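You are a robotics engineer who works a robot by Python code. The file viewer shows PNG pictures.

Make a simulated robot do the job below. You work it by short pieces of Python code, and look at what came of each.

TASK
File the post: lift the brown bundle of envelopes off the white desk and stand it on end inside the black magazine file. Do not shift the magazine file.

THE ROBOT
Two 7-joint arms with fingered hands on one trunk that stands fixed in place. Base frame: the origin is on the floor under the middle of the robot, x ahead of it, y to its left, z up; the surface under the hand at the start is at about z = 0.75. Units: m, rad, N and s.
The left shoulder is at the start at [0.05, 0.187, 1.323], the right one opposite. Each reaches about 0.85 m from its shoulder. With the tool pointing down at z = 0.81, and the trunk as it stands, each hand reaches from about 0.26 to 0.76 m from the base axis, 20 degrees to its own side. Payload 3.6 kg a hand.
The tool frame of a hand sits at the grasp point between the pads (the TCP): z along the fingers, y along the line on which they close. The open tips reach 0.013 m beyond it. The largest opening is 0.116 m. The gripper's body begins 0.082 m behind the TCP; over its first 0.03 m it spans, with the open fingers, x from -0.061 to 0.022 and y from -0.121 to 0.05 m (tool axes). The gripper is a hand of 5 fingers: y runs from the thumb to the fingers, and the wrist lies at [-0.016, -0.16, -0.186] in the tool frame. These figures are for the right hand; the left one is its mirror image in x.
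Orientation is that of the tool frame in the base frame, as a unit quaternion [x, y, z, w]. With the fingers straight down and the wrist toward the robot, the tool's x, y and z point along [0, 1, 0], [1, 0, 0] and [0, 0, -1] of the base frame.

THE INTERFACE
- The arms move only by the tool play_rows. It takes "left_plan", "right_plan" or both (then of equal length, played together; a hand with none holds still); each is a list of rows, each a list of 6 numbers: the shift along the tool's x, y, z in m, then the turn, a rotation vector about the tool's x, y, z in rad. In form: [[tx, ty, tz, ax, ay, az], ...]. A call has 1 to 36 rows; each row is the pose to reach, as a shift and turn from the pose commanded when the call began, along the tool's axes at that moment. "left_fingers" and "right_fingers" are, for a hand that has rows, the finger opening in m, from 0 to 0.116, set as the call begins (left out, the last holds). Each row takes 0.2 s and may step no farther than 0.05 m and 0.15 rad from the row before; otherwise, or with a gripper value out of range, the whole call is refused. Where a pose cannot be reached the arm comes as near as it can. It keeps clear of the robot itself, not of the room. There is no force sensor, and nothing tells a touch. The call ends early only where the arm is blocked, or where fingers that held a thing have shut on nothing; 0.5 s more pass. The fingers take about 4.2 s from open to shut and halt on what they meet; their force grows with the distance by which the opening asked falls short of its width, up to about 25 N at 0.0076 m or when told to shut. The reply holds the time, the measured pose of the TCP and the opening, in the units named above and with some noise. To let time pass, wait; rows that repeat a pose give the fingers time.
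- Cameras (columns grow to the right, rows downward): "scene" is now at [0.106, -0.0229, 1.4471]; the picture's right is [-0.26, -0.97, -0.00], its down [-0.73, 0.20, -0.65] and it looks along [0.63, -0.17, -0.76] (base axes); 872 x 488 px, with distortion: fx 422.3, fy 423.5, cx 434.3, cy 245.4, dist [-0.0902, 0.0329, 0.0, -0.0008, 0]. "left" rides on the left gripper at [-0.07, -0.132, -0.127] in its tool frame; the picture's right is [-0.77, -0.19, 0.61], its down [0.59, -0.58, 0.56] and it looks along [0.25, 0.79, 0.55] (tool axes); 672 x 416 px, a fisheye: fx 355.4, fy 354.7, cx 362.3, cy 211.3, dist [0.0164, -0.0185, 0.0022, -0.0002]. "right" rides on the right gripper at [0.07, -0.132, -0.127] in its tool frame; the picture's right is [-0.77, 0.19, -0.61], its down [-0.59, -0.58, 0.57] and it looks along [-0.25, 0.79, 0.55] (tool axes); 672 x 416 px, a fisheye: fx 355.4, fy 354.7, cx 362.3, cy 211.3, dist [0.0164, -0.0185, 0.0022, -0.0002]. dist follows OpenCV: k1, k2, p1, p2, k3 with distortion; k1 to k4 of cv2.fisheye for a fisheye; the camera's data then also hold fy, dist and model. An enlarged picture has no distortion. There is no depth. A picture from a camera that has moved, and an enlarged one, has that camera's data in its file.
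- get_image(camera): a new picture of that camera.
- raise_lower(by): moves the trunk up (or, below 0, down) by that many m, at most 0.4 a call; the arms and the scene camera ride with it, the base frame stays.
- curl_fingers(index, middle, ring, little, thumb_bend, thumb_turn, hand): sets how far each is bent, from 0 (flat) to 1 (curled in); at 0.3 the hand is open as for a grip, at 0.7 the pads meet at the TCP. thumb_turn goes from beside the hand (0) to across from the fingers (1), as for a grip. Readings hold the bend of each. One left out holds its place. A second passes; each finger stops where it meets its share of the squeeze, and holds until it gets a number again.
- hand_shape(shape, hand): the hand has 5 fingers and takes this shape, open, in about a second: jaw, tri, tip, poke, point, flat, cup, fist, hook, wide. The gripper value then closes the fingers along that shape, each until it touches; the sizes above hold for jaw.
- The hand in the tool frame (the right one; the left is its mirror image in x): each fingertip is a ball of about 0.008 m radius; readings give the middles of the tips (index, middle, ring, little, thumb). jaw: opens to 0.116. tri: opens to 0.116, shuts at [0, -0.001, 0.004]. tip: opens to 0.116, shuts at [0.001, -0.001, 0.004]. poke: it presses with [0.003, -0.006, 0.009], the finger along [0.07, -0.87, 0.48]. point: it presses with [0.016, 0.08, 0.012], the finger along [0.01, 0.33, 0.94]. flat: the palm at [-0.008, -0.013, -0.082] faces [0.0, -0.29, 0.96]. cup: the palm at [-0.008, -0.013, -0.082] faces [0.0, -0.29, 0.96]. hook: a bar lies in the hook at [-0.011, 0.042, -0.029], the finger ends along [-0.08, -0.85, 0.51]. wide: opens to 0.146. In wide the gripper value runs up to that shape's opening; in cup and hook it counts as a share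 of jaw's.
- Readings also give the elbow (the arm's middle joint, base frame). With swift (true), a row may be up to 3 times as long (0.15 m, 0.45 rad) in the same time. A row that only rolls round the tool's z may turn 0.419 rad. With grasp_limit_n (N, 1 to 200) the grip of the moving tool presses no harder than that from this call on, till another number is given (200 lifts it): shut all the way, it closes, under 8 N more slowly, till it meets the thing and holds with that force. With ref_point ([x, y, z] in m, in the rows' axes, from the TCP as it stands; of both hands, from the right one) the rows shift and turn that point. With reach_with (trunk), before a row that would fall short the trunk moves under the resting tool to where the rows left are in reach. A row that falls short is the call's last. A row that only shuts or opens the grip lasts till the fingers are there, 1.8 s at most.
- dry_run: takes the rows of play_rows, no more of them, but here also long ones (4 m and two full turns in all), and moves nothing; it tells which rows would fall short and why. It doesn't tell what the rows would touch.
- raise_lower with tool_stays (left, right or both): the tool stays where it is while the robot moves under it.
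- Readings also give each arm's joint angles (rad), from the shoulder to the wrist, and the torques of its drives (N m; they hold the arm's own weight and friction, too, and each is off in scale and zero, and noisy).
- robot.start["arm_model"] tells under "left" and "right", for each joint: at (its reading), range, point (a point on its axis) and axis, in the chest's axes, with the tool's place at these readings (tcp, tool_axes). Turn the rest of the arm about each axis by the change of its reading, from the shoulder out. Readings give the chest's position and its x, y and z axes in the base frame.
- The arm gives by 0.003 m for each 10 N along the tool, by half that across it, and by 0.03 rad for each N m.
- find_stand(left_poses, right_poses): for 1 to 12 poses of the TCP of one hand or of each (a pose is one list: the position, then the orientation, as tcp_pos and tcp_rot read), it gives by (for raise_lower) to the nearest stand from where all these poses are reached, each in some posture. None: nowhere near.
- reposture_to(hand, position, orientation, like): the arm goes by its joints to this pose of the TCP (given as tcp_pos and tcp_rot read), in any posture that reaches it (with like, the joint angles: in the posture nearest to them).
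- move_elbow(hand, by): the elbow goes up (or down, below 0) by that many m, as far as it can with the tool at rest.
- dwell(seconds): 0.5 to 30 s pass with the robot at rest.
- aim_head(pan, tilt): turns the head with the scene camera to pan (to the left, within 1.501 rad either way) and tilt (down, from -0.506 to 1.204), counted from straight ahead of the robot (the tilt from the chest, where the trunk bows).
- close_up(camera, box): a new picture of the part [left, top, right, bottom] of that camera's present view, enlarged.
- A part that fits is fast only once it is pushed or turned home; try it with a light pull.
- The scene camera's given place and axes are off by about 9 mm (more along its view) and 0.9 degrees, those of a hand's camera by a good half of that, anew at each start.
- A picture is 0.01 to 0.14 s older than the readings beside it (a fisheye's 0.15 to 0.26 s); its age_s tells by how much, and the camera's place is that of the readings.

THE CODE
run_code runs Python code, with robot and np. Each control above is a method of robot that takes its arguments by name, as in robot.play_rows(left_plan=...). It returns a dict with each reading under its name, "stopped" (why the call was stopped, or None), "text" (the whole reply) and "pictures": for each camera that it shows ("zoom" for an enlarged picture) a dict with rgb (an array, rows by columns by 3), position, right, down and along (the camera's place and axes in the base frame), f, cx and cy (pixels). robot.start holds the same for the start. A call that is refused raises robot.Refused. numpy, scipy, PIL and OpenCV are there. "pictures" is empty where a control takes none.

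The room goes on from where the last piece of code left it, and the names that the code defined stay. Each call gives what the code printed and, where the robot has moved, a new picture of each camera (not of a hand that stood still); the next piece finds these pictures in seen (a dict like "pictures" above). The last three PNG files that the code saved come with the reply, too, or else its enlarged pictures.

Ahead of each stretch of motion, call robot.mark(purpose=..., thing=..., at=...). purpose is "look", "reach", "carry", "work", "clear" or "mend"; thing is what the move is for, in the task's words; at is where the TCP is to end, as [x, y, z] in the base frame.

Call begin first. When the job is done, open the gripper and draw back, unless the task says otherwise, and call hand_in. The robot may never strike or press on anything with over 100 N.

Request:
begin()

```text
The code runs in /workdir/runs/start0.
t: 0.0
left_tcp_pos: [0.4944, 0.0266, 1.3287]
left_tcp_rot: [0.707, 0.707, 0.0, -0.001]
left_gripper_width: 0.1159
left_shape: jaw
left_bend: [0.3, 0.3, 0.3, 0.3, 0.3, 0.98]
left_fingertips: [[-0.0084, 0.0655, 0.0047], [0.0103, 0.0665, 0.0053], [0.0281, 0.0659, 0.0001], [0.0442, 0.0667, -0.0198], [0.0009, -0.0672, 0.0045]]
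left_joint angles: [1.597, 0.775, -0.719, 2.011, 1.051, -1.955, 1.295]
left_joint torques: [13.29, 2.96, 5.52, 0.04, -1.29, 0.19, 0.14]
left_elbow: [0.3371, 0.2993, 1.38]
right_tcp_pos: [0.454, -0.3673, 1.2967]
right_tcp_rot: [0.708, 0.707, 0.0, 0.0]
right_gripper_width: 0.1162
right_shape: jaw
right_bend: [0.3, 0.3, 0.3, 0.3, 0.3, 0.98]
right_fingertips: [[0.0089, 0.0665, 0.0057], [-0.0101, 0.0664, 0.0056], [-0.0277, 0.066, -0.0007], [-0.0444, 0.0664, -0.0197], [-0.0003, -0.0663, 0.0043]]
right_joint angles: [0.12, 1.674, 0.473, 2.014, 1.494, -1.297, 0.541]
right_joint torques: [7.57, 8.38, 7.02, -1.61, -0.64, 1.22, 0.06]
right_elbow: [0.0634, -0.502, 1.3509]
trunk travel left (down, up): [-0.497, 0.266]
chest position: [0.0094, 0.0001, 1.304]
chest axes: [[0.9995, -0.0002, -0.0314], [0.0002, 1.0, 0.0003], [0.0314, -0.0003, 0.9995]]
head pan, tilt: [-0.264, 0.86]
at 0 s; pictures: scene, right, left
```

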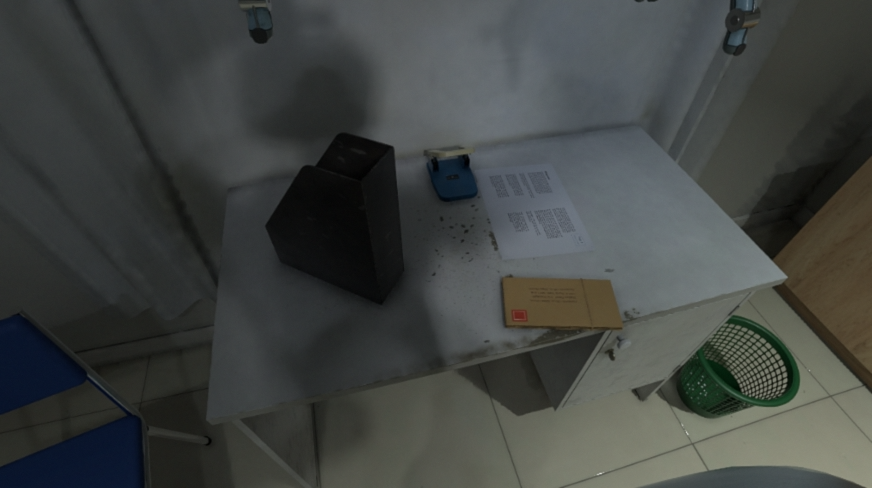

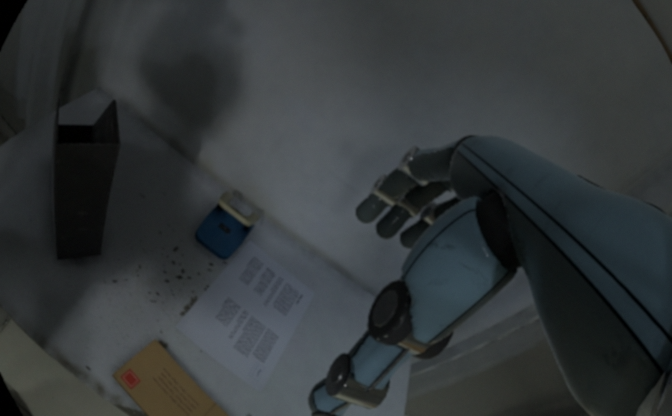

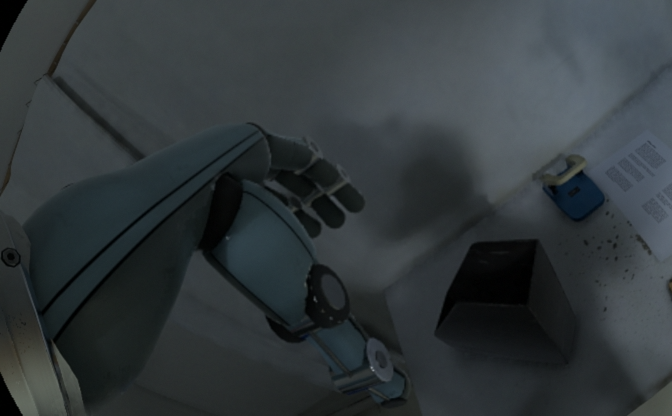

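```python
import numpy as np, cv2
from PIL import Image
S=robot.start
print(S.keys())
for k,p in S['pictures'].items():
    print(k,{a:(b if a!='rgb' else b.shape) for a,b in p.items()})
print(S['arm_model'])
def save(rgb,name,g=1.0,sc=1):
    a=(np.clip((rgb/255.)**g,0,1)*255).astype(np.uint8)
    if sc!=1: a=cv2.resize(a,None,fx=sc,fy=sc,interpolation=cv2.INTER_CUBIC)
    Image.fromarray(a).save(name)
z1=robot.close_up(camera='scene',box=[480,250,650,360])
z2=robot.close_up(camera='scene',box=[230,115,440,320])
for z in (z1,z2):
    print({a:(b if a!='rgb' else b.shape) for a,b in z['pictures']['zoom'].items()})
save(z1['pictures']['zoom']['rgb'],'z1.png',0.7)
save(z2['pictures']['zoom']['rgb'],'z2.png',0.5)
```

```text
dict_keys(['stopped', 'text', 't', 'left_tcp_pos', 'left_tcp_rot', 'left_gripper_width', 'left_shape', 'left_bend', 'left_fingertips', 'left_joint angles', 'left_joint torques', 'left_elbow', 'right_tcp_pos', 'right_tcp_rot', 'right_gripper_width', 'right_shape', 'right_bend', 'right_fingertips', 'right_joint angles', 'right_joint torques', 'right_elbow', 'trunk travel left (down, up)', 'chest position', 'chest axes', 'head pan, tilt', 'pictures', 'arm_model'])
scene {'position': array([ 0.106 , -0.0229,  1.4471]), 'right': array([-2.612e-01, -9.653e-01, -2.000e-04]), 'down': array([-0.7315,  0.1981, -0.6525]), 'along': array([ 0.6298, -0.1703, -0.7578]), 'f': 422.3, 'cx': 434.3, 'cy': 245.4, 'fy': 423.5, 'dist': array([-0.0902,  0.0329,  0.    , -0.0008,  0.    ]), 'model': 'radial', 'age_s': 0.037, 'rgb': (488, 872, 3)}
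right {'position': array([ 0.3201, -0.2967,  1.4248]), 'right': array([ 0.1859, -0.7688,  0.6119]), 'down': array([-0.5776, -0.5893, -0.5649]), 'along': array([ 0.7949, -0.2484, -0.5536]), 'f': 355.4, 'cx': 362.3, 'cy': 211.3, 'fy': 354.7, 'dist': array([ 0.0164, -0.0185,  0.0022, -0.0002]), 'model': 'fisheye', 'age_s': 0.222, 'rgb': (416, 672, 3)}
left {'position': array([ 0.3625, -0.0445,  1.4557]), 'right': array([-0.188 , -0.7691, -0.6109]), 'down': array([-0.5782,  0.5895, -0.5641]), 'along': array([ 0.794 ,  0.2472, -0.5555]), 'f': 355.4, 'cx': 362.3, 'cy': 211.3, 'fy': 354.7, 'dist': array([ 0.0164, -0.0185,  0.0022, -0.0002]), 'model': 'fisheye', 'age_s': 0.191, 'rgb': (416, 672, 3)}
{'left': {'at': [1.59715, 0.77562, -0.71873, 2.00975, 1.05034, -1.95407, 1.29538], 'range': [[-1.15192, 2.96706], [-0.40143, 2.56563], [-2.56563, 2.56563], [0.03491, 2.51327], [-2.86234, 2.86234], [-2.00713, 2.00713], [-3.00197, 3.00197]], 'point': [[0.0197, 0.1249, 0.0001], [0.0398, 0.1869, 0.0198], [0.1229, 0.2272, 0.0346], [0.3252, 0.2984, 0.0852], [0.3408, 0.2178, 0.1362], [0.3167, 0.043, 0.2212], [0.3587, 0.043, 0.1857]], 'axis': [[0.0001, -0.9554, -0.2953], [-0.0267, -0.2952, 0.9551], [-0.8886, -0.4306, -0.1579], [0.3621, -0.4476, -0.8176], [0.123, 0.8925, -0.434], [-0.6216, -0.2717, -0.7347], [-0.7635, 0.0002, 0.6458]], 'slides': [False, False, False, False, False, False, False], 'tcp': [0.4825, 0.0267, 0.0399], 'tool_axes': [[0.0003, 1.0, 0.0001], [0.9995, -0.0003, 0.0309], [0.0309, 0.0001, -0.9995]]}, 'right': {'at': [0.12025, 1.67342, 0.47351, 2.01376, 1.49348, -1.29643, 0.54158], 'range': [[-1.15192, 2.96706], [-0.40143, 2.56563], [-2.56563, 2.56563], [0.03491, 2.51327], [-2.86234, 2.86234], [-2.00713, 2.00713], [-3.00197, 3.00197]], 'point': [[0.0197, -0.1242, 0.0001], [0.0221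, -0.1922, 0.0003], [0.0243, -0.2853, 0.0101], [0.0536, -0.5002, 0.0489], [0.1327, -0.4797, 0.1005], [0.2776, -0.3825, 0.1895], [0.3196, -0.3825, 0.154]], 'axis': [[-0.0001, -0.9553, 0.2958], [-0.9927, -0.0355, -0.1149], [0.0235, -0.9943, 0.1041], [-0.5577, 0.0734, 0.8268], [0.7396, 0.4962, 0.4548], [0.3327, -0.8568, 0.3939], [0.7636, -0.0003, -0.6456]], 'slides': [False, False, False, False, False, False, False], 'tcp': [0.4434, -0.3664, 0.0083], 'tool_axes': [[0.0002, 1.0, -0.0003], [0.9995, -0.0001, 0.0312], [0.0312, -0.0003, -0.9995]]}}
{'position': array([ 0.106 , -0.0229,  1.4471]), 'right': array([-2.612e-01, -9.653e-01, -2.000e-04]), 'down': array([-0.7315,  0.1981, -0.6525]), 'along': array([ 0.6298, -0.1703, -0.7578]), 'f': 1820.9, 'cx': -141.7, 'cy': -20.0, 'age_s': 0.037, 'rgb': (487, 872, 3)}
{'position': array([ 0.106 , -0.0229,  1.4471]), 'right': array([-2.612e-01, -9.653e-01, -2.000e-04]), 'down': array([-0.7315,  0.1981, -0.6525]), 'along': array([ 0.6298, -0.1703, -0.7578]), 'f': 981.4, 'cx': 672.9, 'cy': 310.4, 'age_s': 0.037, 'rgb': (487, 872, 3)}
at 0 s; pictures: z1.png, z2.png
```

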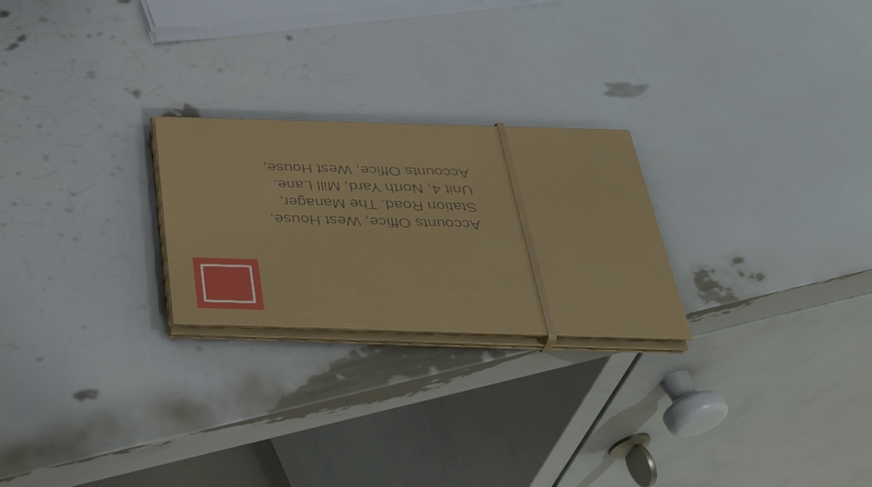

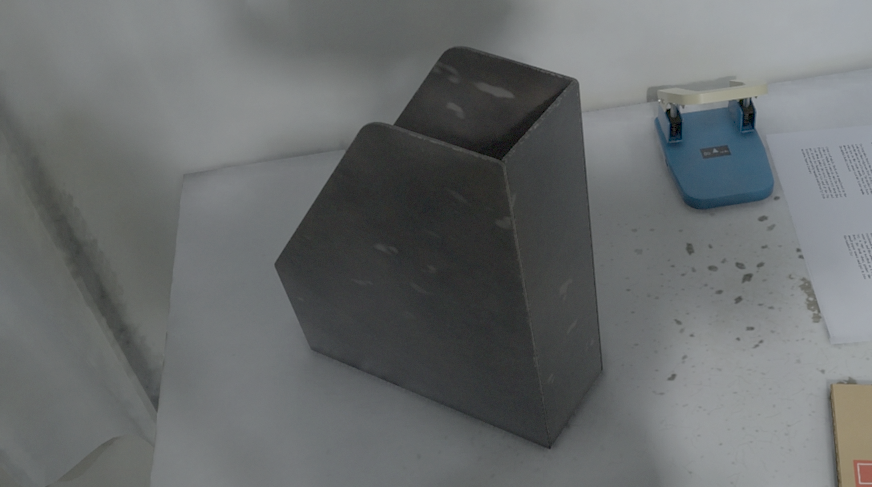

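```python
def ray(p,u,v):
    if p.get('model')=='fisheye':
        K=np.array([[p['f'],0,p['cx']],[0,p['fy'],p['cy']],[0,0,1]])
        x,y=cv2.fisheye.undistortPoints(np.array([[[u,v]]],float),K,np.array(p['dist'],float))[0,0]
    elif p.get('model')=='radial':
        K=np.array([[p['f'],0,p['cx']],[0,p['fy'],p['cy']],[0,0,1]])
        x,y=cv2.undistortPoints(np.array([[[u,v]]],float),K,np.array(p['dist'],float))[0,0]
    else:
        x=(u-p['cx'])/p['f'];y=(v-p['cy'])/p.get('fy',p['f'])
    d=x*np.array(p['right'])+y*np.array(p['down'])+np.array(p['along'])
    return np.array(p['position'],float),d/np.linalg.norm(d)
def onz(p,u,v,z):
    o,d=ray(p,u,v); return o+d*(z-o[2])/d[2]
def proj(p,X):
    X=np.atleast_2d(X)-np.array(p['position'])
    C=np.stack([X@p['right'],X@p['down'],X@p['along']],1)
    if p.get('model')=='fisheye':
        K=np.array([[p['f'],0,p['cx']],[0,p['fy'],p['cy']],[0,0,1]])
        return cv2.fisheye.projectPoints(C[None],np.zeros(3),np.zeros(3),K,np.array(p['dist'],float))[0][0]
    if p.get('model')=='radial':
        K=np.array([[p['f'],0,p['cx']],[0,p['fy'],p['cy']],[0,0,1]])
        return cv2.projectPoints(C,np.zeros(3),np.zeros(3),K,np.array(p['dist'],float))[0][:,0]
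    return np.stack([p['cx']+p['f']*C[:,0]/C[:,2],p['cy']+p.get('fy',p['f'])*C[:,1]/C[:,2]],1)
def tri(obs):
    A=np.zeros((3,3));b=np.zeros(3);rs=[ray(*o) for o in obs]
    for o,d in rs:
        M=np.eye(3)-np.outer(d,d);A+=M;b+=M@o
    X=np.linalg.solve(A,b)
    return X,[round(float(np.linalg.norm(np.cross(X-o,d))),4) for o,d in rs]
np.set_printoptions(precision=4,suppress=True)
Z1=z1['pictures']['zoom'];Z2=z2['pictures']['zoom'];P0=S['pictures']
c=[onz(Z1,*uv,0.768) for uv in [(153,117),(629,130),(691,339),(171,323)]]
print(np.array(c),[np.linalg.norm(c[i]-c[(i+1)%4]) for i in range(4)])
print('desk',[onz(P0['scene'],*uv,0.75) for uv in [(207,420),(787,277),(638,126),(228,188)]])
print('edge',[onz(Z1,*uv,0.75) for uv in [(0,478),(300,406),(700,316),(870,270)]])
print('file base',[onz(Z2,*uv,0.75) for uv in [(311,349),(550,447),(602,369)]])
zl=robot.close_up(camera='left',box=[410,215,610,385]);ZL=zl['pictures']['zoom']
zr=robot.close_up(camera='right',box=[10,70,190,280]);ZR=zr['pictures']['zoom']
zr2=robot.close_up(camera='right',box=[80,290,280,416]);ZR2=zr2['pictures']['zoom']
save(ZL['rgb'],'a.png',0.5);save(ZR['rgb'],'b.png',0.5);save(ZR2['rgb'],'c.png',0.6)
```

```text
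[[ 0.5541 -0.2852  0.768 ]
 [ 0.49   -0.4936  0.768 ]
 [ 0.3865 -0.4616  0.768 ]
 [ 0.4508 -0.2533  0.768 ]] [np.float64(0.2180616865558239), np.float64(0.10840606023296123), np.float64(0.21802635933559736), np.float64(0.10817217440508439)]
desk [array([0.4172, 0.2816, 0.75  ]), array([ 0.4006, -0.8891,  0.75  ]), array([ 0.9788, -0.8887,  0.75  ]), array([1.0057, 0.2735, 0.75  ])]
edge [array([ 0.4108, -0.1653,  0.75  ]), array([ 0.4087, -0.2971,  0.75  ]), array([ 0.4029, -0.4832,  0.75  ]), array([ 0.4038, -0.5689,  0.75  ])]
file base [array([0.7265, 0.1492, 0.75  ]), array([ 0.5666, -0.0408,  0.75  ]), array([ 0.6353, -0.1005,  0.75  ])]
at 0 s; pictures: a.png, b.png, c.png
```

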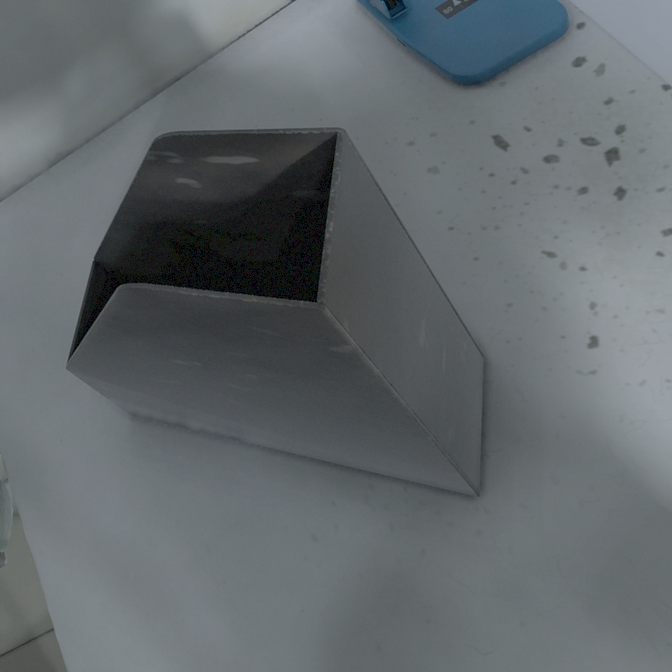

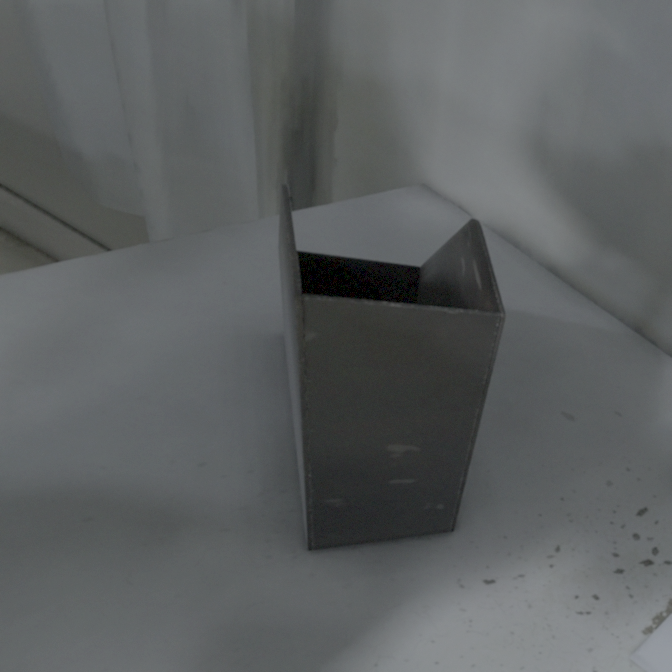

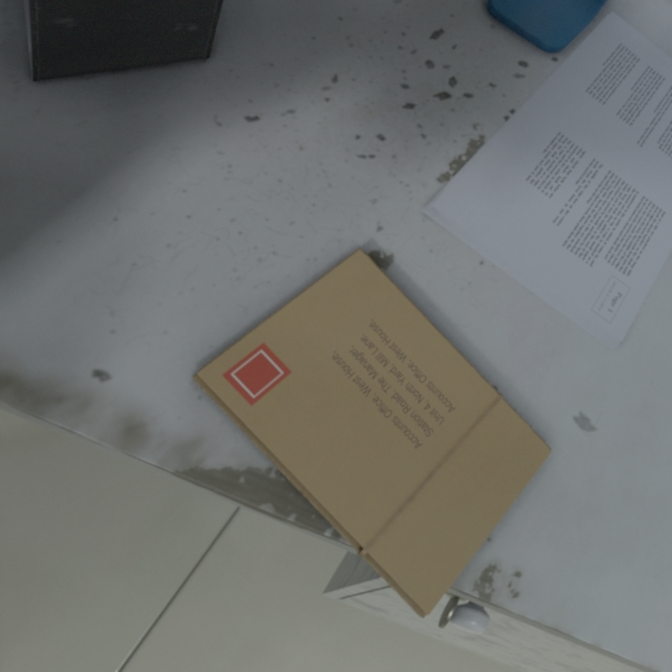

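```python
from scipy.optimize import least_squares
from scipy.spatial.transform import Rotation as Rot, Slerp
pts={
'A':[('s',Z1,153,117),('r',ZR2,361,249)],
'B':[('s',Z1,629,130),('r',ZR2,551,450)],
'C':[('s',Z1,691,339),('r',ZR2,427,615)],
'D':[('s',Z1,171,323),('r',ZR2,198,374)],
'F1':[('s',Z2,550,447),('l',ZL,478,495),('r',ZR,309,549),('r',ZR2,34,80)],
'F2':[('s',Z2,602,369),('l',ZL,485,357),('r',ZR,454,531),('r',ZR2,209,57)],
'F3':[('s',Z2,311,349),('l',ZL,131,415)],
'T1':[('s',Z2,503,161),('l',ZL,322,305),('r',ZR,302,294)],
'T2':[('s',Z2,578,80),('l',ZL,342,129),('r',ZR,504,314)],
'L1':[('s',Z2,275,265),('l',ZL,67,367)],
'L2':[('l',ZL,95,261),('r',ZR,420,267)],
's1':[('s',Z1,86,396),('r',ZR2,100,375)],
's2':[('s',Z1,625,90),('r',ZR2,584,421)],
's3':[('s',Z2,675,377),('r',ZR2,252,118.5),('l',ZL,593,342),('r',ZR,489,581)],
's4':[('s',Z2,690,248),('r',ZR2,437,34),('l',ZL,501,143),('r',ZR,642,512)],
'dk':[('s',Z2,184,175),('r',ZR,421,184)],
}
for k,o in pts.items(): print(k,*tri([x[1:] for x in o]))
def adj(p,d):
    q=dict(p);R=Rot.from_rotvec(d[3:]).as_matrix()
    q['position']=np.array(p['position'])+d[:3]
    for a in('right','down','along'): q[a]=R@np.array(p[a])
    return q
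names=list(pts);X0=np.array([tri([x[1:] for x in pts[k]])[0] for k in names])
ci={'s':0,'l':1,'r':2}
def res(v):
    D=v[:18].reshape(3,6);X=v[19:].reshape(-1,3);zd=v[18];r=[]
    for k,x in zip(names,X):
        for cam,p,u,w in pts[k]:
            r+=list((proj(adj(p,D[ci[cam]]),x)[0]-[u,w])/1.5)
        if k[0] in 'Fsd': r.append((x[2]-zd)/0.001)
    for i,s in enumerate([1,.55,.55]):
        r+=list(D[i,:3]/(0.006*s));r+=list(D[i,3:]/(0.009*s))
    G=dict(zip(names,X))
    r+=list((G['T1']-G['F1'])[:2]/0.001)+list((G['T2']-G['F2'])[:2]/0.001)+[(G['T1']-G['T2'])[2]/.001]
    r+=[(G[a][2]-G['A'][2])/.001 for a in 'BCD']
    r.append((zd-0.75)/0.01)
    return np.array(r)
sol=least_squares(res,np.r_[np.zeros(18),0.75,X0.ravel()])
Dc=sol.x[:18].reshape(3,6);print(Dc,sol.x[18],sol.cost)
G=dict(zip(names,sol.x[19:].reshape(-1,3)))
for k in G: print(k,G[k])
cov=np.linalg.inv(sol.jac.T@sol.jac);print(np.sqrt(np.diag(cov))[18:25])
print([np.linalg.norm(G[a]-G[b]) for a,b in ['AB','BC','CD','DA',('F1','F2'),('F1','F3')]])
```

```text
A [ 0.5432 -0.2807  0.7819] [0.0018, 0.0018]
B [ 0.4807 -0.4833  0.7835] [0.0007, 0.0007]
C [ 0.3792 -0.4528  0.783 ] [0.0014, 0.0014]
D [ 0.4414 -0.2499  0.782 ] [0.0026, 0.0026]
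F1 [ 0.5513 -0.0389  0.7688] [0.0029, 0.0061, 0.0037, 0.0043]
F2 [ 0.6212 -0.0972  0.7652] [0.0025, 0.0052, 0.0034, 0.0033]
F3 [0.7102 0.147  0.7693] [0.0024, 0.0024]
T1 [ 0.5555 -0.0389  1.069 ] [0.0033, 0.0045, 0.004]
T2 [ 0.6248 -0.0964  1.0669] [0.0041, 0.0055, 0.0046]
L1 [0.7126 0.1469 0.875 ] [0.003, 0.003]
L2 [0.7853 0.0966 0.8617] [0.0037, 0.0037]
s1 [ 0.4244 -0.2068  0.7722] [0.0019, 0.0019]
s2 [ 0.51   -0.5031  0.7695] [0.0003, 0.0003]
s3 [ 0.5966 -0.1544  0.7667] [0.0033, 0.004, 0.0075, 0.0037]
s4 [ 0.7452 -0.2105  0.7633] [0.0031, 0.004, 0.0074, 0.0044]
dk [0.96   0.2576 0.7814] [0.0028, 0.0028]
[[-0.0055  0.0042 -0.0003 -0.0035 -0.0016  0.0077]
 [-0.0011 -0.0019 -0.001   0.0049  0.0002 -0.0032]
 [ 0.0028  0.0006  0.0008 -0.0032 -0.006  -0.    ]] 0.7527887794879812 11.872592469246834
A [ 0.5551 -0.282   0.7646]
B [ 0.4922 -0.4921  0.7647]
C [ 0.387  -0.4603  0.765 ]
D [ 0.4502 -0.2507  0.7644]
F1 [ 0.5599 -0.0352  0.7531]
F2 [ 0.6301 -0.0951  0.7527]
F3 [0.7184 0.1548 0.7528]
T1 [ 0.5605 -0.0359  1.0625]
T2 [ 0.6301 -0.0945  1.0622]
L1 [0.7227 0.1554 0.8586]
L2 [0.7883 0.0959 0.8621]
s1 [ 0.4328 -0.2069  0.7528]
s2 [ 0.5214 -0.5113  0.7526]
s3 [ 0.6059 -0.1532  0.7529]
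s4 [ 0.7559 -0.2104  0.7527]
dk [0.9946 0.2803 0.7528]
[0.0076 0.0039 0.0032 0.0076 0.0036 0.0048 0.0077]
[np.float64(0.21925783774286206), np.float64(0.10982411994360605), np.float64(0.21894940821634934), np.float64(0.10945637578652045), np.float64(0.09226960092770807), np.float64(0.2474539181214328)]
at 0 s; pictures: none, as the robot has not moved
```

```python
z3=robot.close_up(camera='scene',box=[545,290,690,372]);Z3=z3['pictures']['zoom']
z4=robot.close_up(camera='scene',box=[440,240,800,440]);Z4=z4['pictures']['zoom']
z5=robot.close_up(camera='right',box=[130,360,250,416]);Z5=z5['pictures']['zoom']
save(Z3['rgb'],'a.png',0.6,1.5);save(Z4['rgb'],'b.png',0.6,1.5);save(Z5['rgb'],'c.png',0.6,1.5)
```

```text
at 0 s; pictures: a.png, b.png, c.png
```

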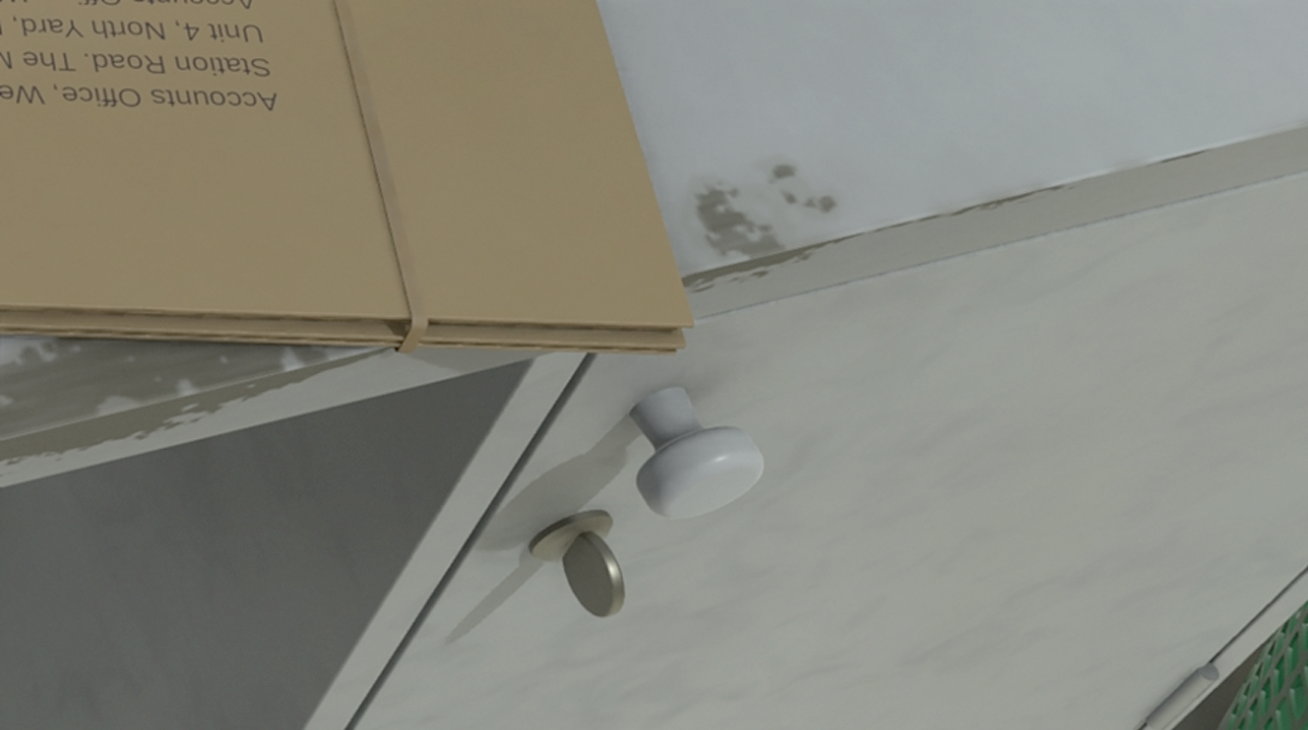

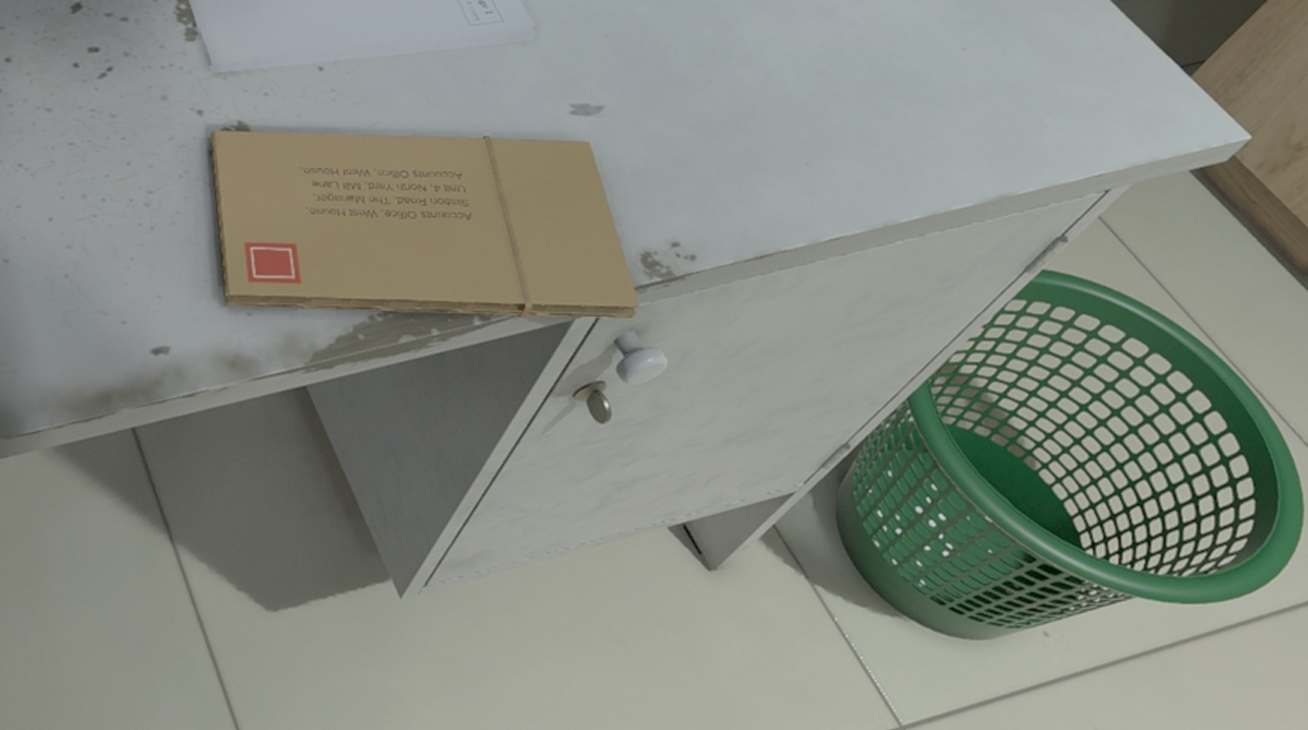

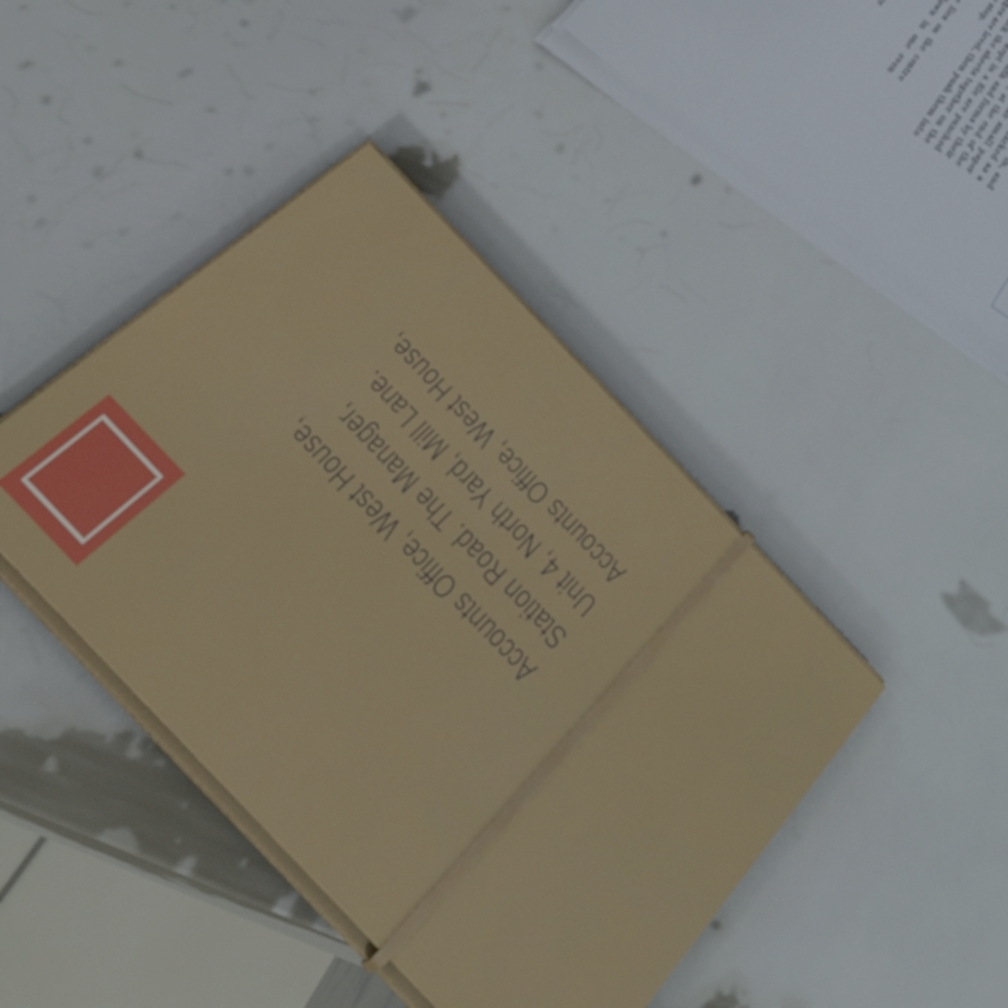

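```python
aS=lambda p:adj(p,Dc[0]); aL=lambda p:adj(p,Dc[1]); aR=lambda p:adj(p,Dc[2])
for dz in (0,0.012,0.015,0.018,0.021):
    print(dz,proj(aS(Z3),G['C']-[0,0,dz])*1.5,proj(aS(Z1),G['D']-[0,0,dz]))
u=G['F3']-G['F1'];u[2]=0;u/=np.linalg.norm(u);ez=np.array([0,0,1.]);v=np.cross(u,ez)
print(u,v,(G['F2']-G['F1'])@u,(G['T2']-G['T1'])@u)
def onplane(p,uu,vv,X,n):
    o,d=ray(p,uu,vv);return o+d*((X-o)@n)/(d@n)
def fc(X): d=X-G['F1'];return np.array([d@u,d@v,d[2]])
for uv in [(503,161),(385,123),(372,123),(362,128),(275,265),(311,349)]:
    print(uv,fc(onplane(aS(Z2),*uv,G['F1'],v)))
print('edge',[onz(aS(Z1),*uv,0.7528) for uv in [(0,478),(300,406),(700,316),(870,270)]])
def Rm(y,z):
    y=np.array(y,float);z=np.array(z,float);z/=np.linalg.norm(z);y=y-z*(y@z);y/=np.linalg.norm(y)
    return Rot.from_matrix(np.stack([np.cross(y,z),y,z],1))
cen=(G['A']+G['B']+G['C']+G['D'])/4
a=(G['D']-G['C']+G['A']-G['B']);a[2]=0;a/=np.linalg.norm(a);b=np.cross(a,ez)
print(cen,a,b)
Rg=Rm(b,-ez)
pf=G['F1']+0.046*v+0.2*u+0.198*ez
for tilt in (0,0.2,0.35,0.5):
    Rf=Rm(v,-ez*np.cos(tilt)-u*np.sin(tilt))
    r=robot.find_stand(left_poses=[list(pf)+list(Rf.as_quat()),list(pf+0.33*ez)+list(Rf.as_quat())],right_poses=[list(cen)+list(Rg.as_quat())]*2)
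    print(tilt,r['text'])
```

```text
0 [[691.2841 327.1475]] [[172.131  323.3739]]
0.012 [[672.133 354.888]] [[168.428  337.6135]]
0.015 [[667.4146 361.7226]] [[167.5156 341.1222]]
0.018 [[662.7236 368.5177]] [[166.6084 344.6107]]
0.021 [[658.0596 375.2736]] [[165.7064 348.0792]]
[0.6405 0.768  0.    ] [ 0.768  -0.6405  0.    ] -0.0011117306751526506 -0.00046143364937505516
(503, 161) [-0.0009 -0.      0.311 ]
(385, 123) [0.0842 0.     0.3105]
(372, 123) [0.095  0.     0.3068]
(362, 128) [0.1047 0.     0.2996]
(275, 265) [ 0.2465 -0.      0.1101]
(311, 349) [ 0.248   0.     -0.0007]
edge [array([ 0.4066, -0.1607,  0.7528]), array([ 0.4056, -0.2923,  0.7528]), array([ 0.4016, -0.4784,  0.7528]), array([ 0.4033, -0.5643,  0.7528])]
[ 0.4711 -0.3713  0.7647] [0.2878 0.9577 0.    ] [ 0.9577 -0.2878  0.    ]
0 by: None
0.2 by: None
0.35 by: None
0.5 by: None
at 0 s; pictures: scene
```

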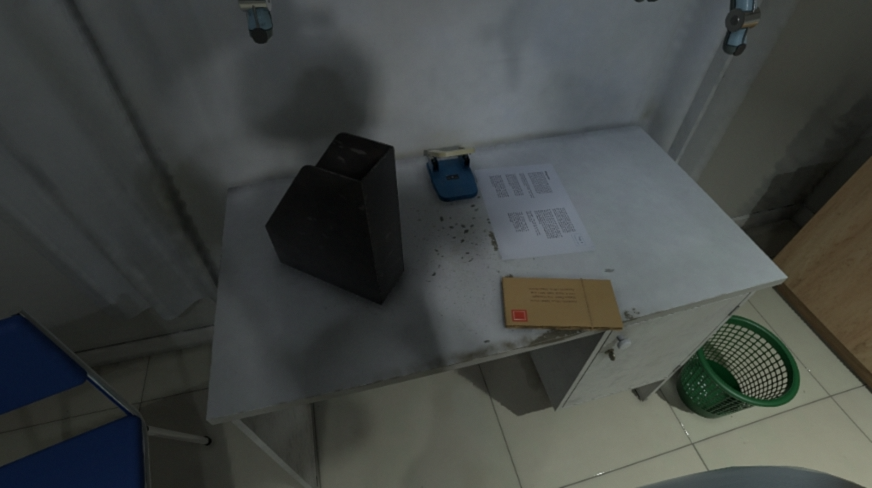

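```python
AM=S['arm_model']
def fk(hand,q,chest=None):
    m=AM[hand];R=np.eye(3);t=np.zeros(3);P=[]
    for i in range(7):
        p=np.array(m['point'][i]);ax=np.array(m['axis'][i]);ax=ax/np.linalg.norm(ax)
        P.append(R@p+t)
        Ri=Rot.from_rotvec(ax*(q[i]-m['at'][i])).as_matrix()
        t=R@(p-Ri@p)+t;R=R@Ri
    pos=R@np.array(m['tcp'])+t;Rt=R@np.array(m['tool_axes']).T
    cp,ca=chest if chest is not None else CH0
    return cp+ca@pos,Rot.from_matrix(ca@Rt),np.array(P)@ca.T+cp
CH0=(np.array(S['chest position']),np.array(S['chest axes']).T)
def ik(hand,pos,R,q0,chest=None,w=0.003):
    lo,hi=np.array(AM[hand]['range']).T
    q0=np.clip(q0,lo+.021,hi-.021)
    def f(q):
        p,r,_=fk(hand,q,chest);return np.r_[p-pos,0.3*(r*R.inv()).as_rotvec(),w*(q-q0)]
    s=least_squares(f,q0,bounds=(lo+.02,hi-.02));return s.x,np.linalg.norm(s.fun[:6])
qL0=np.array(S['left_joint angles']);qR0=np.array(S['right_joint angles'])
print(fk('left',qL0)[0],fk('left',qL0)[2])
Rf=Rm(v,-ez)
for nm,h,p,R in [('grasp','right',cen,Rg),('fin','left',pf,Rf),('above','left',pf+.33*ez,Rf),('mid','left',pf+.2*ez,Rf)]:
    q,e=ik(h,p,R,qL0 if h=='left' else qR0)
    r=robot.find_stand(**{h+'_poses':[list(p)+list(R.as_quat())]})
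    print(nm,p,q,round(e,4),r['text'])
```

```text
[0.4924 0.0265 1.3283] [[0.0291 0.125  1.3035]
 [0.0498 0.187  1.3226]
 [0.1334 0.2272 1.3348]
 [0.3373 0.2982 1.3789]
 [0.3543 0.2176 1.4293]
 [0.3326 0.0427 1.5149]
 [0.3734 0.0427 1.4781]]
grasp [ 0.4711 -0.3713  0.7647] [-0.0499  0.4692 -0.0642  1.5107  0.0788 -0.6326  0.529 ] 0.0001 by: 0.0
fin [0.7233 0.0889 0.9511] [ 1.0573  0.3955 -0.5452  0.6055  1.3163 -0.7764 -0.7224] 0.0005 by: -0.3
above [0.7233 0.0889 1.2811] [ 1.5239  0.6018 -0.5211  0.7505  1.2906 -1.2747 -0.3571] 0.0003 by: 0.1
mid [0.7233 0.0889 1.1511] [ 1.2564  0.601  -0.5684  0.9298  1.2698 -1.0886 -0.3413] 0.0002 by: 0.0
at 0 s; pictures: scene
```

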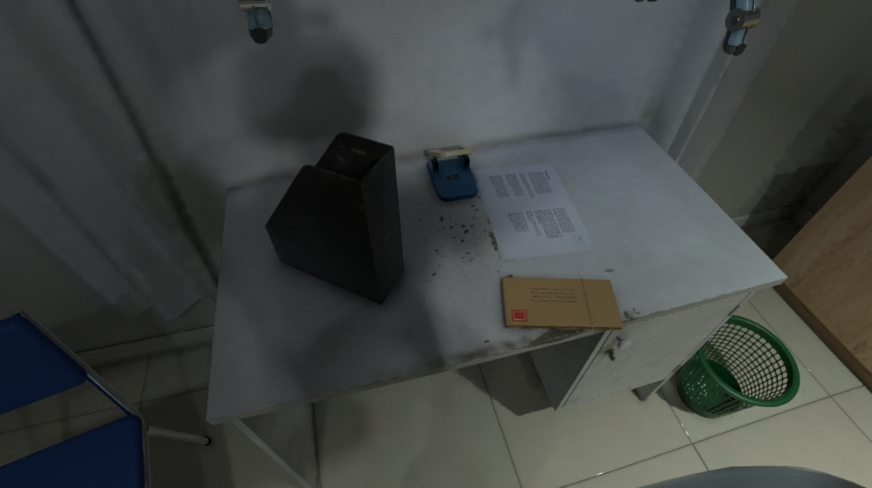

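```python
cmd={'left':(np.array(S['left_tcp_pos']),Rot.from_quat(S['left_tcp_rot'])),'right':(np.array(S['right_tcp_pos']),Rot.from_quat(S['right_tcp_rot']))}
def rows_of(hand,poses):
    p0,R0=cmd[hand]
    return [list(map(float,np.r_[R0.inv().apply(p-p0),(R0.inv()*R).as_rotvec()])) for p,R in poses]
for tilt in (0,-0.15,-0.3):
    Rf=Rm(v,-ez*np.cos(tilt)-u*np.sin(tilt))
    r=robot.dry_run(left_plan=rows_of('left',[(pf+h*ez,Rf) for h in (.33,.25,.15,.05,0,-.01)]))
    print(tilt,r['text'])
for yaw in (-40,-55,-70):
  for c in ([0.42,-0.12,1.12],[0.42,-0.05,1.2],[0.48,-0.05,1.22]):
    n=np.array([np.cos(np.radians(yaw)),np.sin(np.radians(yaw)),0]);uu=np.cross(ez,n)
    c=np.array(c)
    RR=Rm(uu,-n);RL=Rm(n,-ez)
    qr,er=ik('right',c,RR,np.array([0.3,0.6,0,1.6,0,-.3,.5]));ql,el=ik('left',c+0.085*ez+0.015*uu,RL,qL0)
    print(yaw,c,qr,round(er,3),ql,round(el,3))
```

```text
0 every row is in reach
left fingertips at the last pose, as now bent (base frame): [[0.767, 0.039, 0.936], [0.78, 0.054, 0.936], [0.791, 0.067, 0.941], [0.801, 0.08, 0.961], [0.671, 0.131, 0.937]]
-0.15 every row is in reach
left fingertips at the last pose, as now bent (base frame): [[0.768, 0.04, 0.935], [0.78, 0.054, 0.938], [0.791, 0.067, 0.946], [0.799, 0.077, 0.968], [0.672, 0.132, 0.937]]
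-0.3 every row is in reach
left fingertips at the last pose, as now bent (base frame): [[0.769, 0.04, 0.934], [0.78, 0.054, 0.94], [0.79, 0.066, 0.95], [0.796, 0.074, 0.973], [0.672, 0.132, 0.937]]
-40 [ 0.42 -0.12  1.12] [ 0.4271  0.3515  0.2884  1.3926  1.8779 -1.8097  0.3014] 0.0 [ 1.3557  0.6179 -0.8574  2.1709  0.9354 -1.4891  0.9884] 0.0
-40 [ 0.42 -0.05  1.2 ] [ 0.4813  0.3529  0.1496  1.6514  1.906  -1.5803  0.5552] 0.0 [ 1.3686  0.772  -0.5734  2.1861  1.207  -1.5972  0.8415] 0.0
-40 [ 0.48 -0.05  1.22] [ 0.6894  0.295   0.2391  1.3844  1.8015 -1.6859  0.5094] 0.0 [ 1.4071  0.7452 -0.5835  1.9438  1.2081 -1.5338  0.653 ] 0.0
-55 [ 0.42 -0.12  1.12] [ 0.23    0.3619  0.2849  1.6609  1.865  -1.5266  0.3691] 0.0 [ 1.2737  0.6413 -0.7707  2.089   1.0973 -1.3297  0.6201] 0.0
-55 [ 0.42 -0.05  1.2 ] [ 0.3029  0.4065  0.1294  1.9137  1.8144 -1.2894  0.6524] 0.0 [ 1.2761  0.738  -0.4683  2.0839  1.3373 -1.5191  0.4856] 0.0
-55 [ 0.48 -0.05  1.22] [ 0.4989  0.3551  0.1745  1.6941  1.7546 -1.3723  0.635 ] 0.0 [ 1.3392  0.6942 -0.4769  1.8248  1.3437 -1.4962  0.2977] 0.0
-70 [ 0.42 -0.12  1.12] [ 0.0418  0.3494  0.2681  1.9044  1.7838 -1.2368  0.4389] 0.0 [ 1.1989  0.5823 -0.6573  1.9547  1.2865 -1.3087  0.2078] 0.0
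-70 [ 0.42 -0.05  1.2 ] [ 0.1345  0.4839  0.0664  2.1551  1.6347 -0.9615  0.8071] 0.0 [ 1.2228  0.6438 -0.3685  1.9408  1.4671 -1.5505  0.1352] 0.0
-70 [ 0.48 -0.05  1.22] [ 0.331   0.4318  0.0909  1.9658  1.599  -1.0416  0.8118] 0.0 [ 1.3138  0.6002 -0.3769  1.6608  1.4663 -1.5532 -0.0498] 0.0
at 0 s; pictures: scene
```

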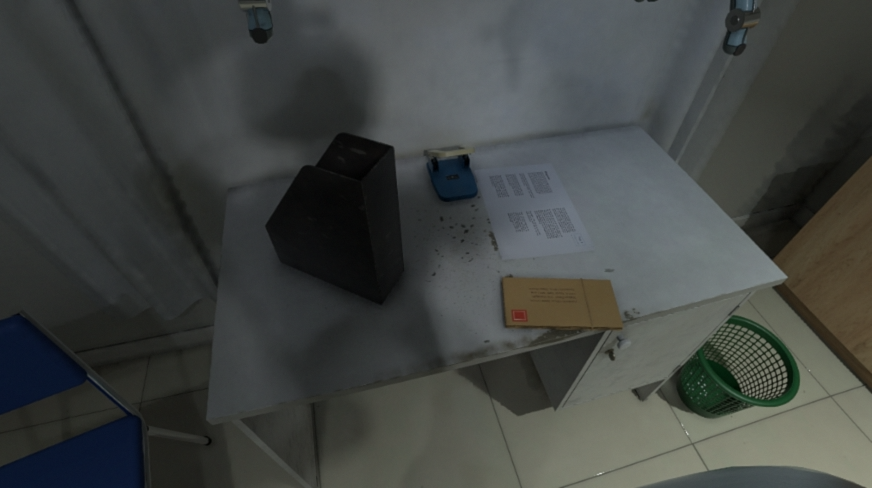

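```python
from scipy.interpolate import CubicSpline, PchipInterpolator
def path(hand,wps,n=None,step=0.035,astep=0.11):
    P=np.array([cmd[hand][0]]+[w[0] for w in wps]);Rs=Rot.concatenate([cmd[hand][1]]+[w[1] for w in wps])
    L=[max(np.linalg.norm(P[i+1]-P[i])/step,(Rs[i].inv()*Rs[i+1]).magnitude()/astep,1e-3) for i in range(len(wps))]
    s=np.r_[0,np.cumsum(L)]
    if n is None: n=int(max(2,np.ceil(s[-1]*1.2)))
    t=np.arange(1,n+1)/n; t=0.5*t+0.5*(3*t*t-2*t**3); t=np.clip(t*s[-1],0,s[-1])
    pp=PchipInterpolator(s,P)(t);rr=Slerp(s,Rs)(t)
    return [(pp[i],rr[i]) for i in range(n)]
def show(r,hands=('left','right')):
    print('t',r['t'],'stopped',r['stopped'],'chest',r['chest position'])
    for h in hands:
        print(h,'pos',np.array(r[h+'_tcp_pos']),'err',np.array(r[h+'_tcp_pos'])-cmd[h][0],'rot err',(Rot.from_quat(r[h+'_tcp_rot'])*cmd[h][1].inv()).as_rotvec(),'w',r[h+'_gripper_width'])
        print('  q',r[h+'_joint angles'],'tau',r[h+'_joint torques'],'elbow',r[h+'_elbow']);print('  tips',np.array(r[h+'_fingertips']).tolist(),r[h+'_bend'])
def play(left=None,right=None,**kw):
    global last
    A={}
    if left: A['left_plan']=rows_of('left',left)
    if right: A['right_plan']=rows_of('right',right)
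    r=robot.play_rows(**A,**kw);last=r
    for h,pl in (('left',left),('right',right)):
        if pl: cmd[h]=pl[-1] if not r['stopped'] else (np.array(r[h+'_tcp_pos']),Rot.from_quat(r[h+'_tcp_rot']))
    if r['stopped']: print(r['text'])
    show(r,[h for h,pl in (('left',left),('right',right)) if pl]);return r
pre=np.array([cen[0],cen[1],0.82])
pl=path('right',[(pre,Rg)])
d=robot.dry_run(right_plan=rows_of('right',pl));print(d['text'])
if d['text'].startswith('every'):
    robot.mark(purpose='reach',thing='brown bundle of envelopes',at=[float(cen[0]),float(cen[1]),0.766])
    r=robot.hand_shape(shape='wide',hand='right')
    r=play(right=pl)
```

```text
every row is in reach
right fingertips at the last pose, as now bent (base frame): [[0.536, -0.381, 0.817], [0.53, -0.399, 0.817], [0.525, -0.417, 0.822], [0.521, -0.432, 0.842], [0.406, -0.352, 0.818]]
t 4.8 stopped None chest [0.0094, 0.0001, 1.304]
right pos [ 0.4698 -0.37    0.822 ] err [-0.0013  0.0013  0.002 ] rot err [0.0008 0.0056 0.0026] w 0.1456
  q [-0.038, 0.789, -0.298, 1.726, 0.089, -0.78, 0.918] tau [7.47, 5.2, 5.42, 4.78, -0.85, 0.94, 0.04] elbow [0.037, -0.4065, 1.0751]
  tips [[0.0091, 0.08, -0.0051], [-0.0105, 0.0813, -0.0056], [-0.0275, 0.0805, -0.0085], [-0.0444, 0.075, -0.0294], [-0.0002, -0.0797, -0.0037]] [0.22, 0.23, 0.22, 0.19, 0.38, 0.97]
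at 5 s; pictures: scene, right
```

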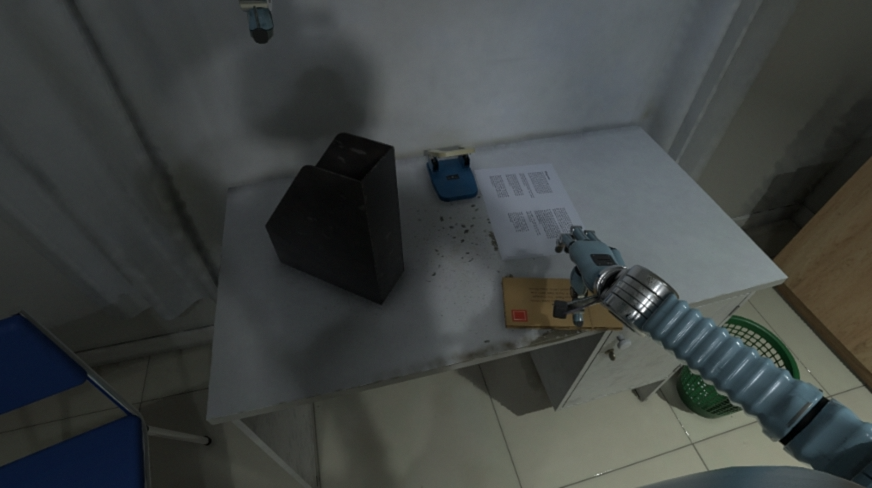

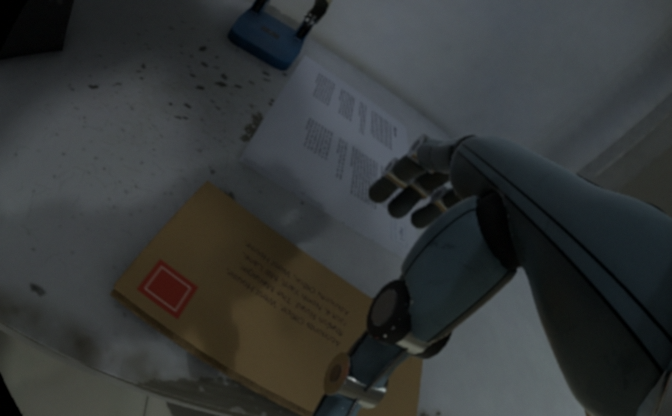

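```python
P1=dict(seen)
y1=robot.close_up(camera='right',box=[10,160,290,416]);Y1=y1['pictures']['zoom']
y2=robot.close_up(camera='right',box=[0,0,290,200]);Y2=y2['pictures']['zoom']
y3=robot.close_up(camera='scene',box=[480,215,690,345]);Y3=y3['pictures']['zoom']
def overlay(p,X,name,g=0.55,sc=1.5,lines=()):
    im=(np.clip((p['rgb']/255.)**g,0,1)*255).astype(np.uint8)
    im=cv2.resize(im,None,fx=sc,fy=sc,interpolation=cv2.INTER_CUBIC)
    for k,x in X.items():
        if (x-p['position'])@p['along']<0.01: continue
        uv=(proj(p,x)[0]+.5)*sc-.5
        if np.abs(uv).max()<5000:
            c=tuple(int(round(w)) for w in uv);cv2.circle(im,c,3,(0,255,0),1);cv2.putText(im,str(k),(c[0]+6,c[1]-6),0,0.45,(0,255,0),1)
    for L in lines:
        Q=np.linspace(L[0],L[1],20);Q=Q[(Q-p['position'])@p['along']>0.01]
        if len(Q)>1: cv2.polylines(im,[np.clip((proj(p,Q)+.5)*sc-.5,-9999,9999).round().astype(np.int32)],False,(255,0,255),1)
    Image.fromarray(im).save(name)
def tips(r,h): return np.array(r[h+'_tcp_pos'])+Rot.from_quat(r[h+'_tcp_rot']).apply(r[h+'_fingertips'])
print(y1.keys()); print(Y1['position'],Y2['position'],P1['right']['position'])
T=dict(zip('imrlt',tips(last,'right')))
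overlay(Y1,G,'a.png');overlay(Y2,G,'b.png');overlay(aS(Y3),T,'c.png')
```

```text
dict_keys(['stopped', 'text', '0.80 times; it has an f, cx and cy of its own', 'pictures'])
[ 0.3628 -0.2661  0.9488] [ 0.3628 -0.2661  0.9488] [ 0.3628 -0.2661  0.9488]
at 5 s; pictures: a.png, b.png, c.png
```

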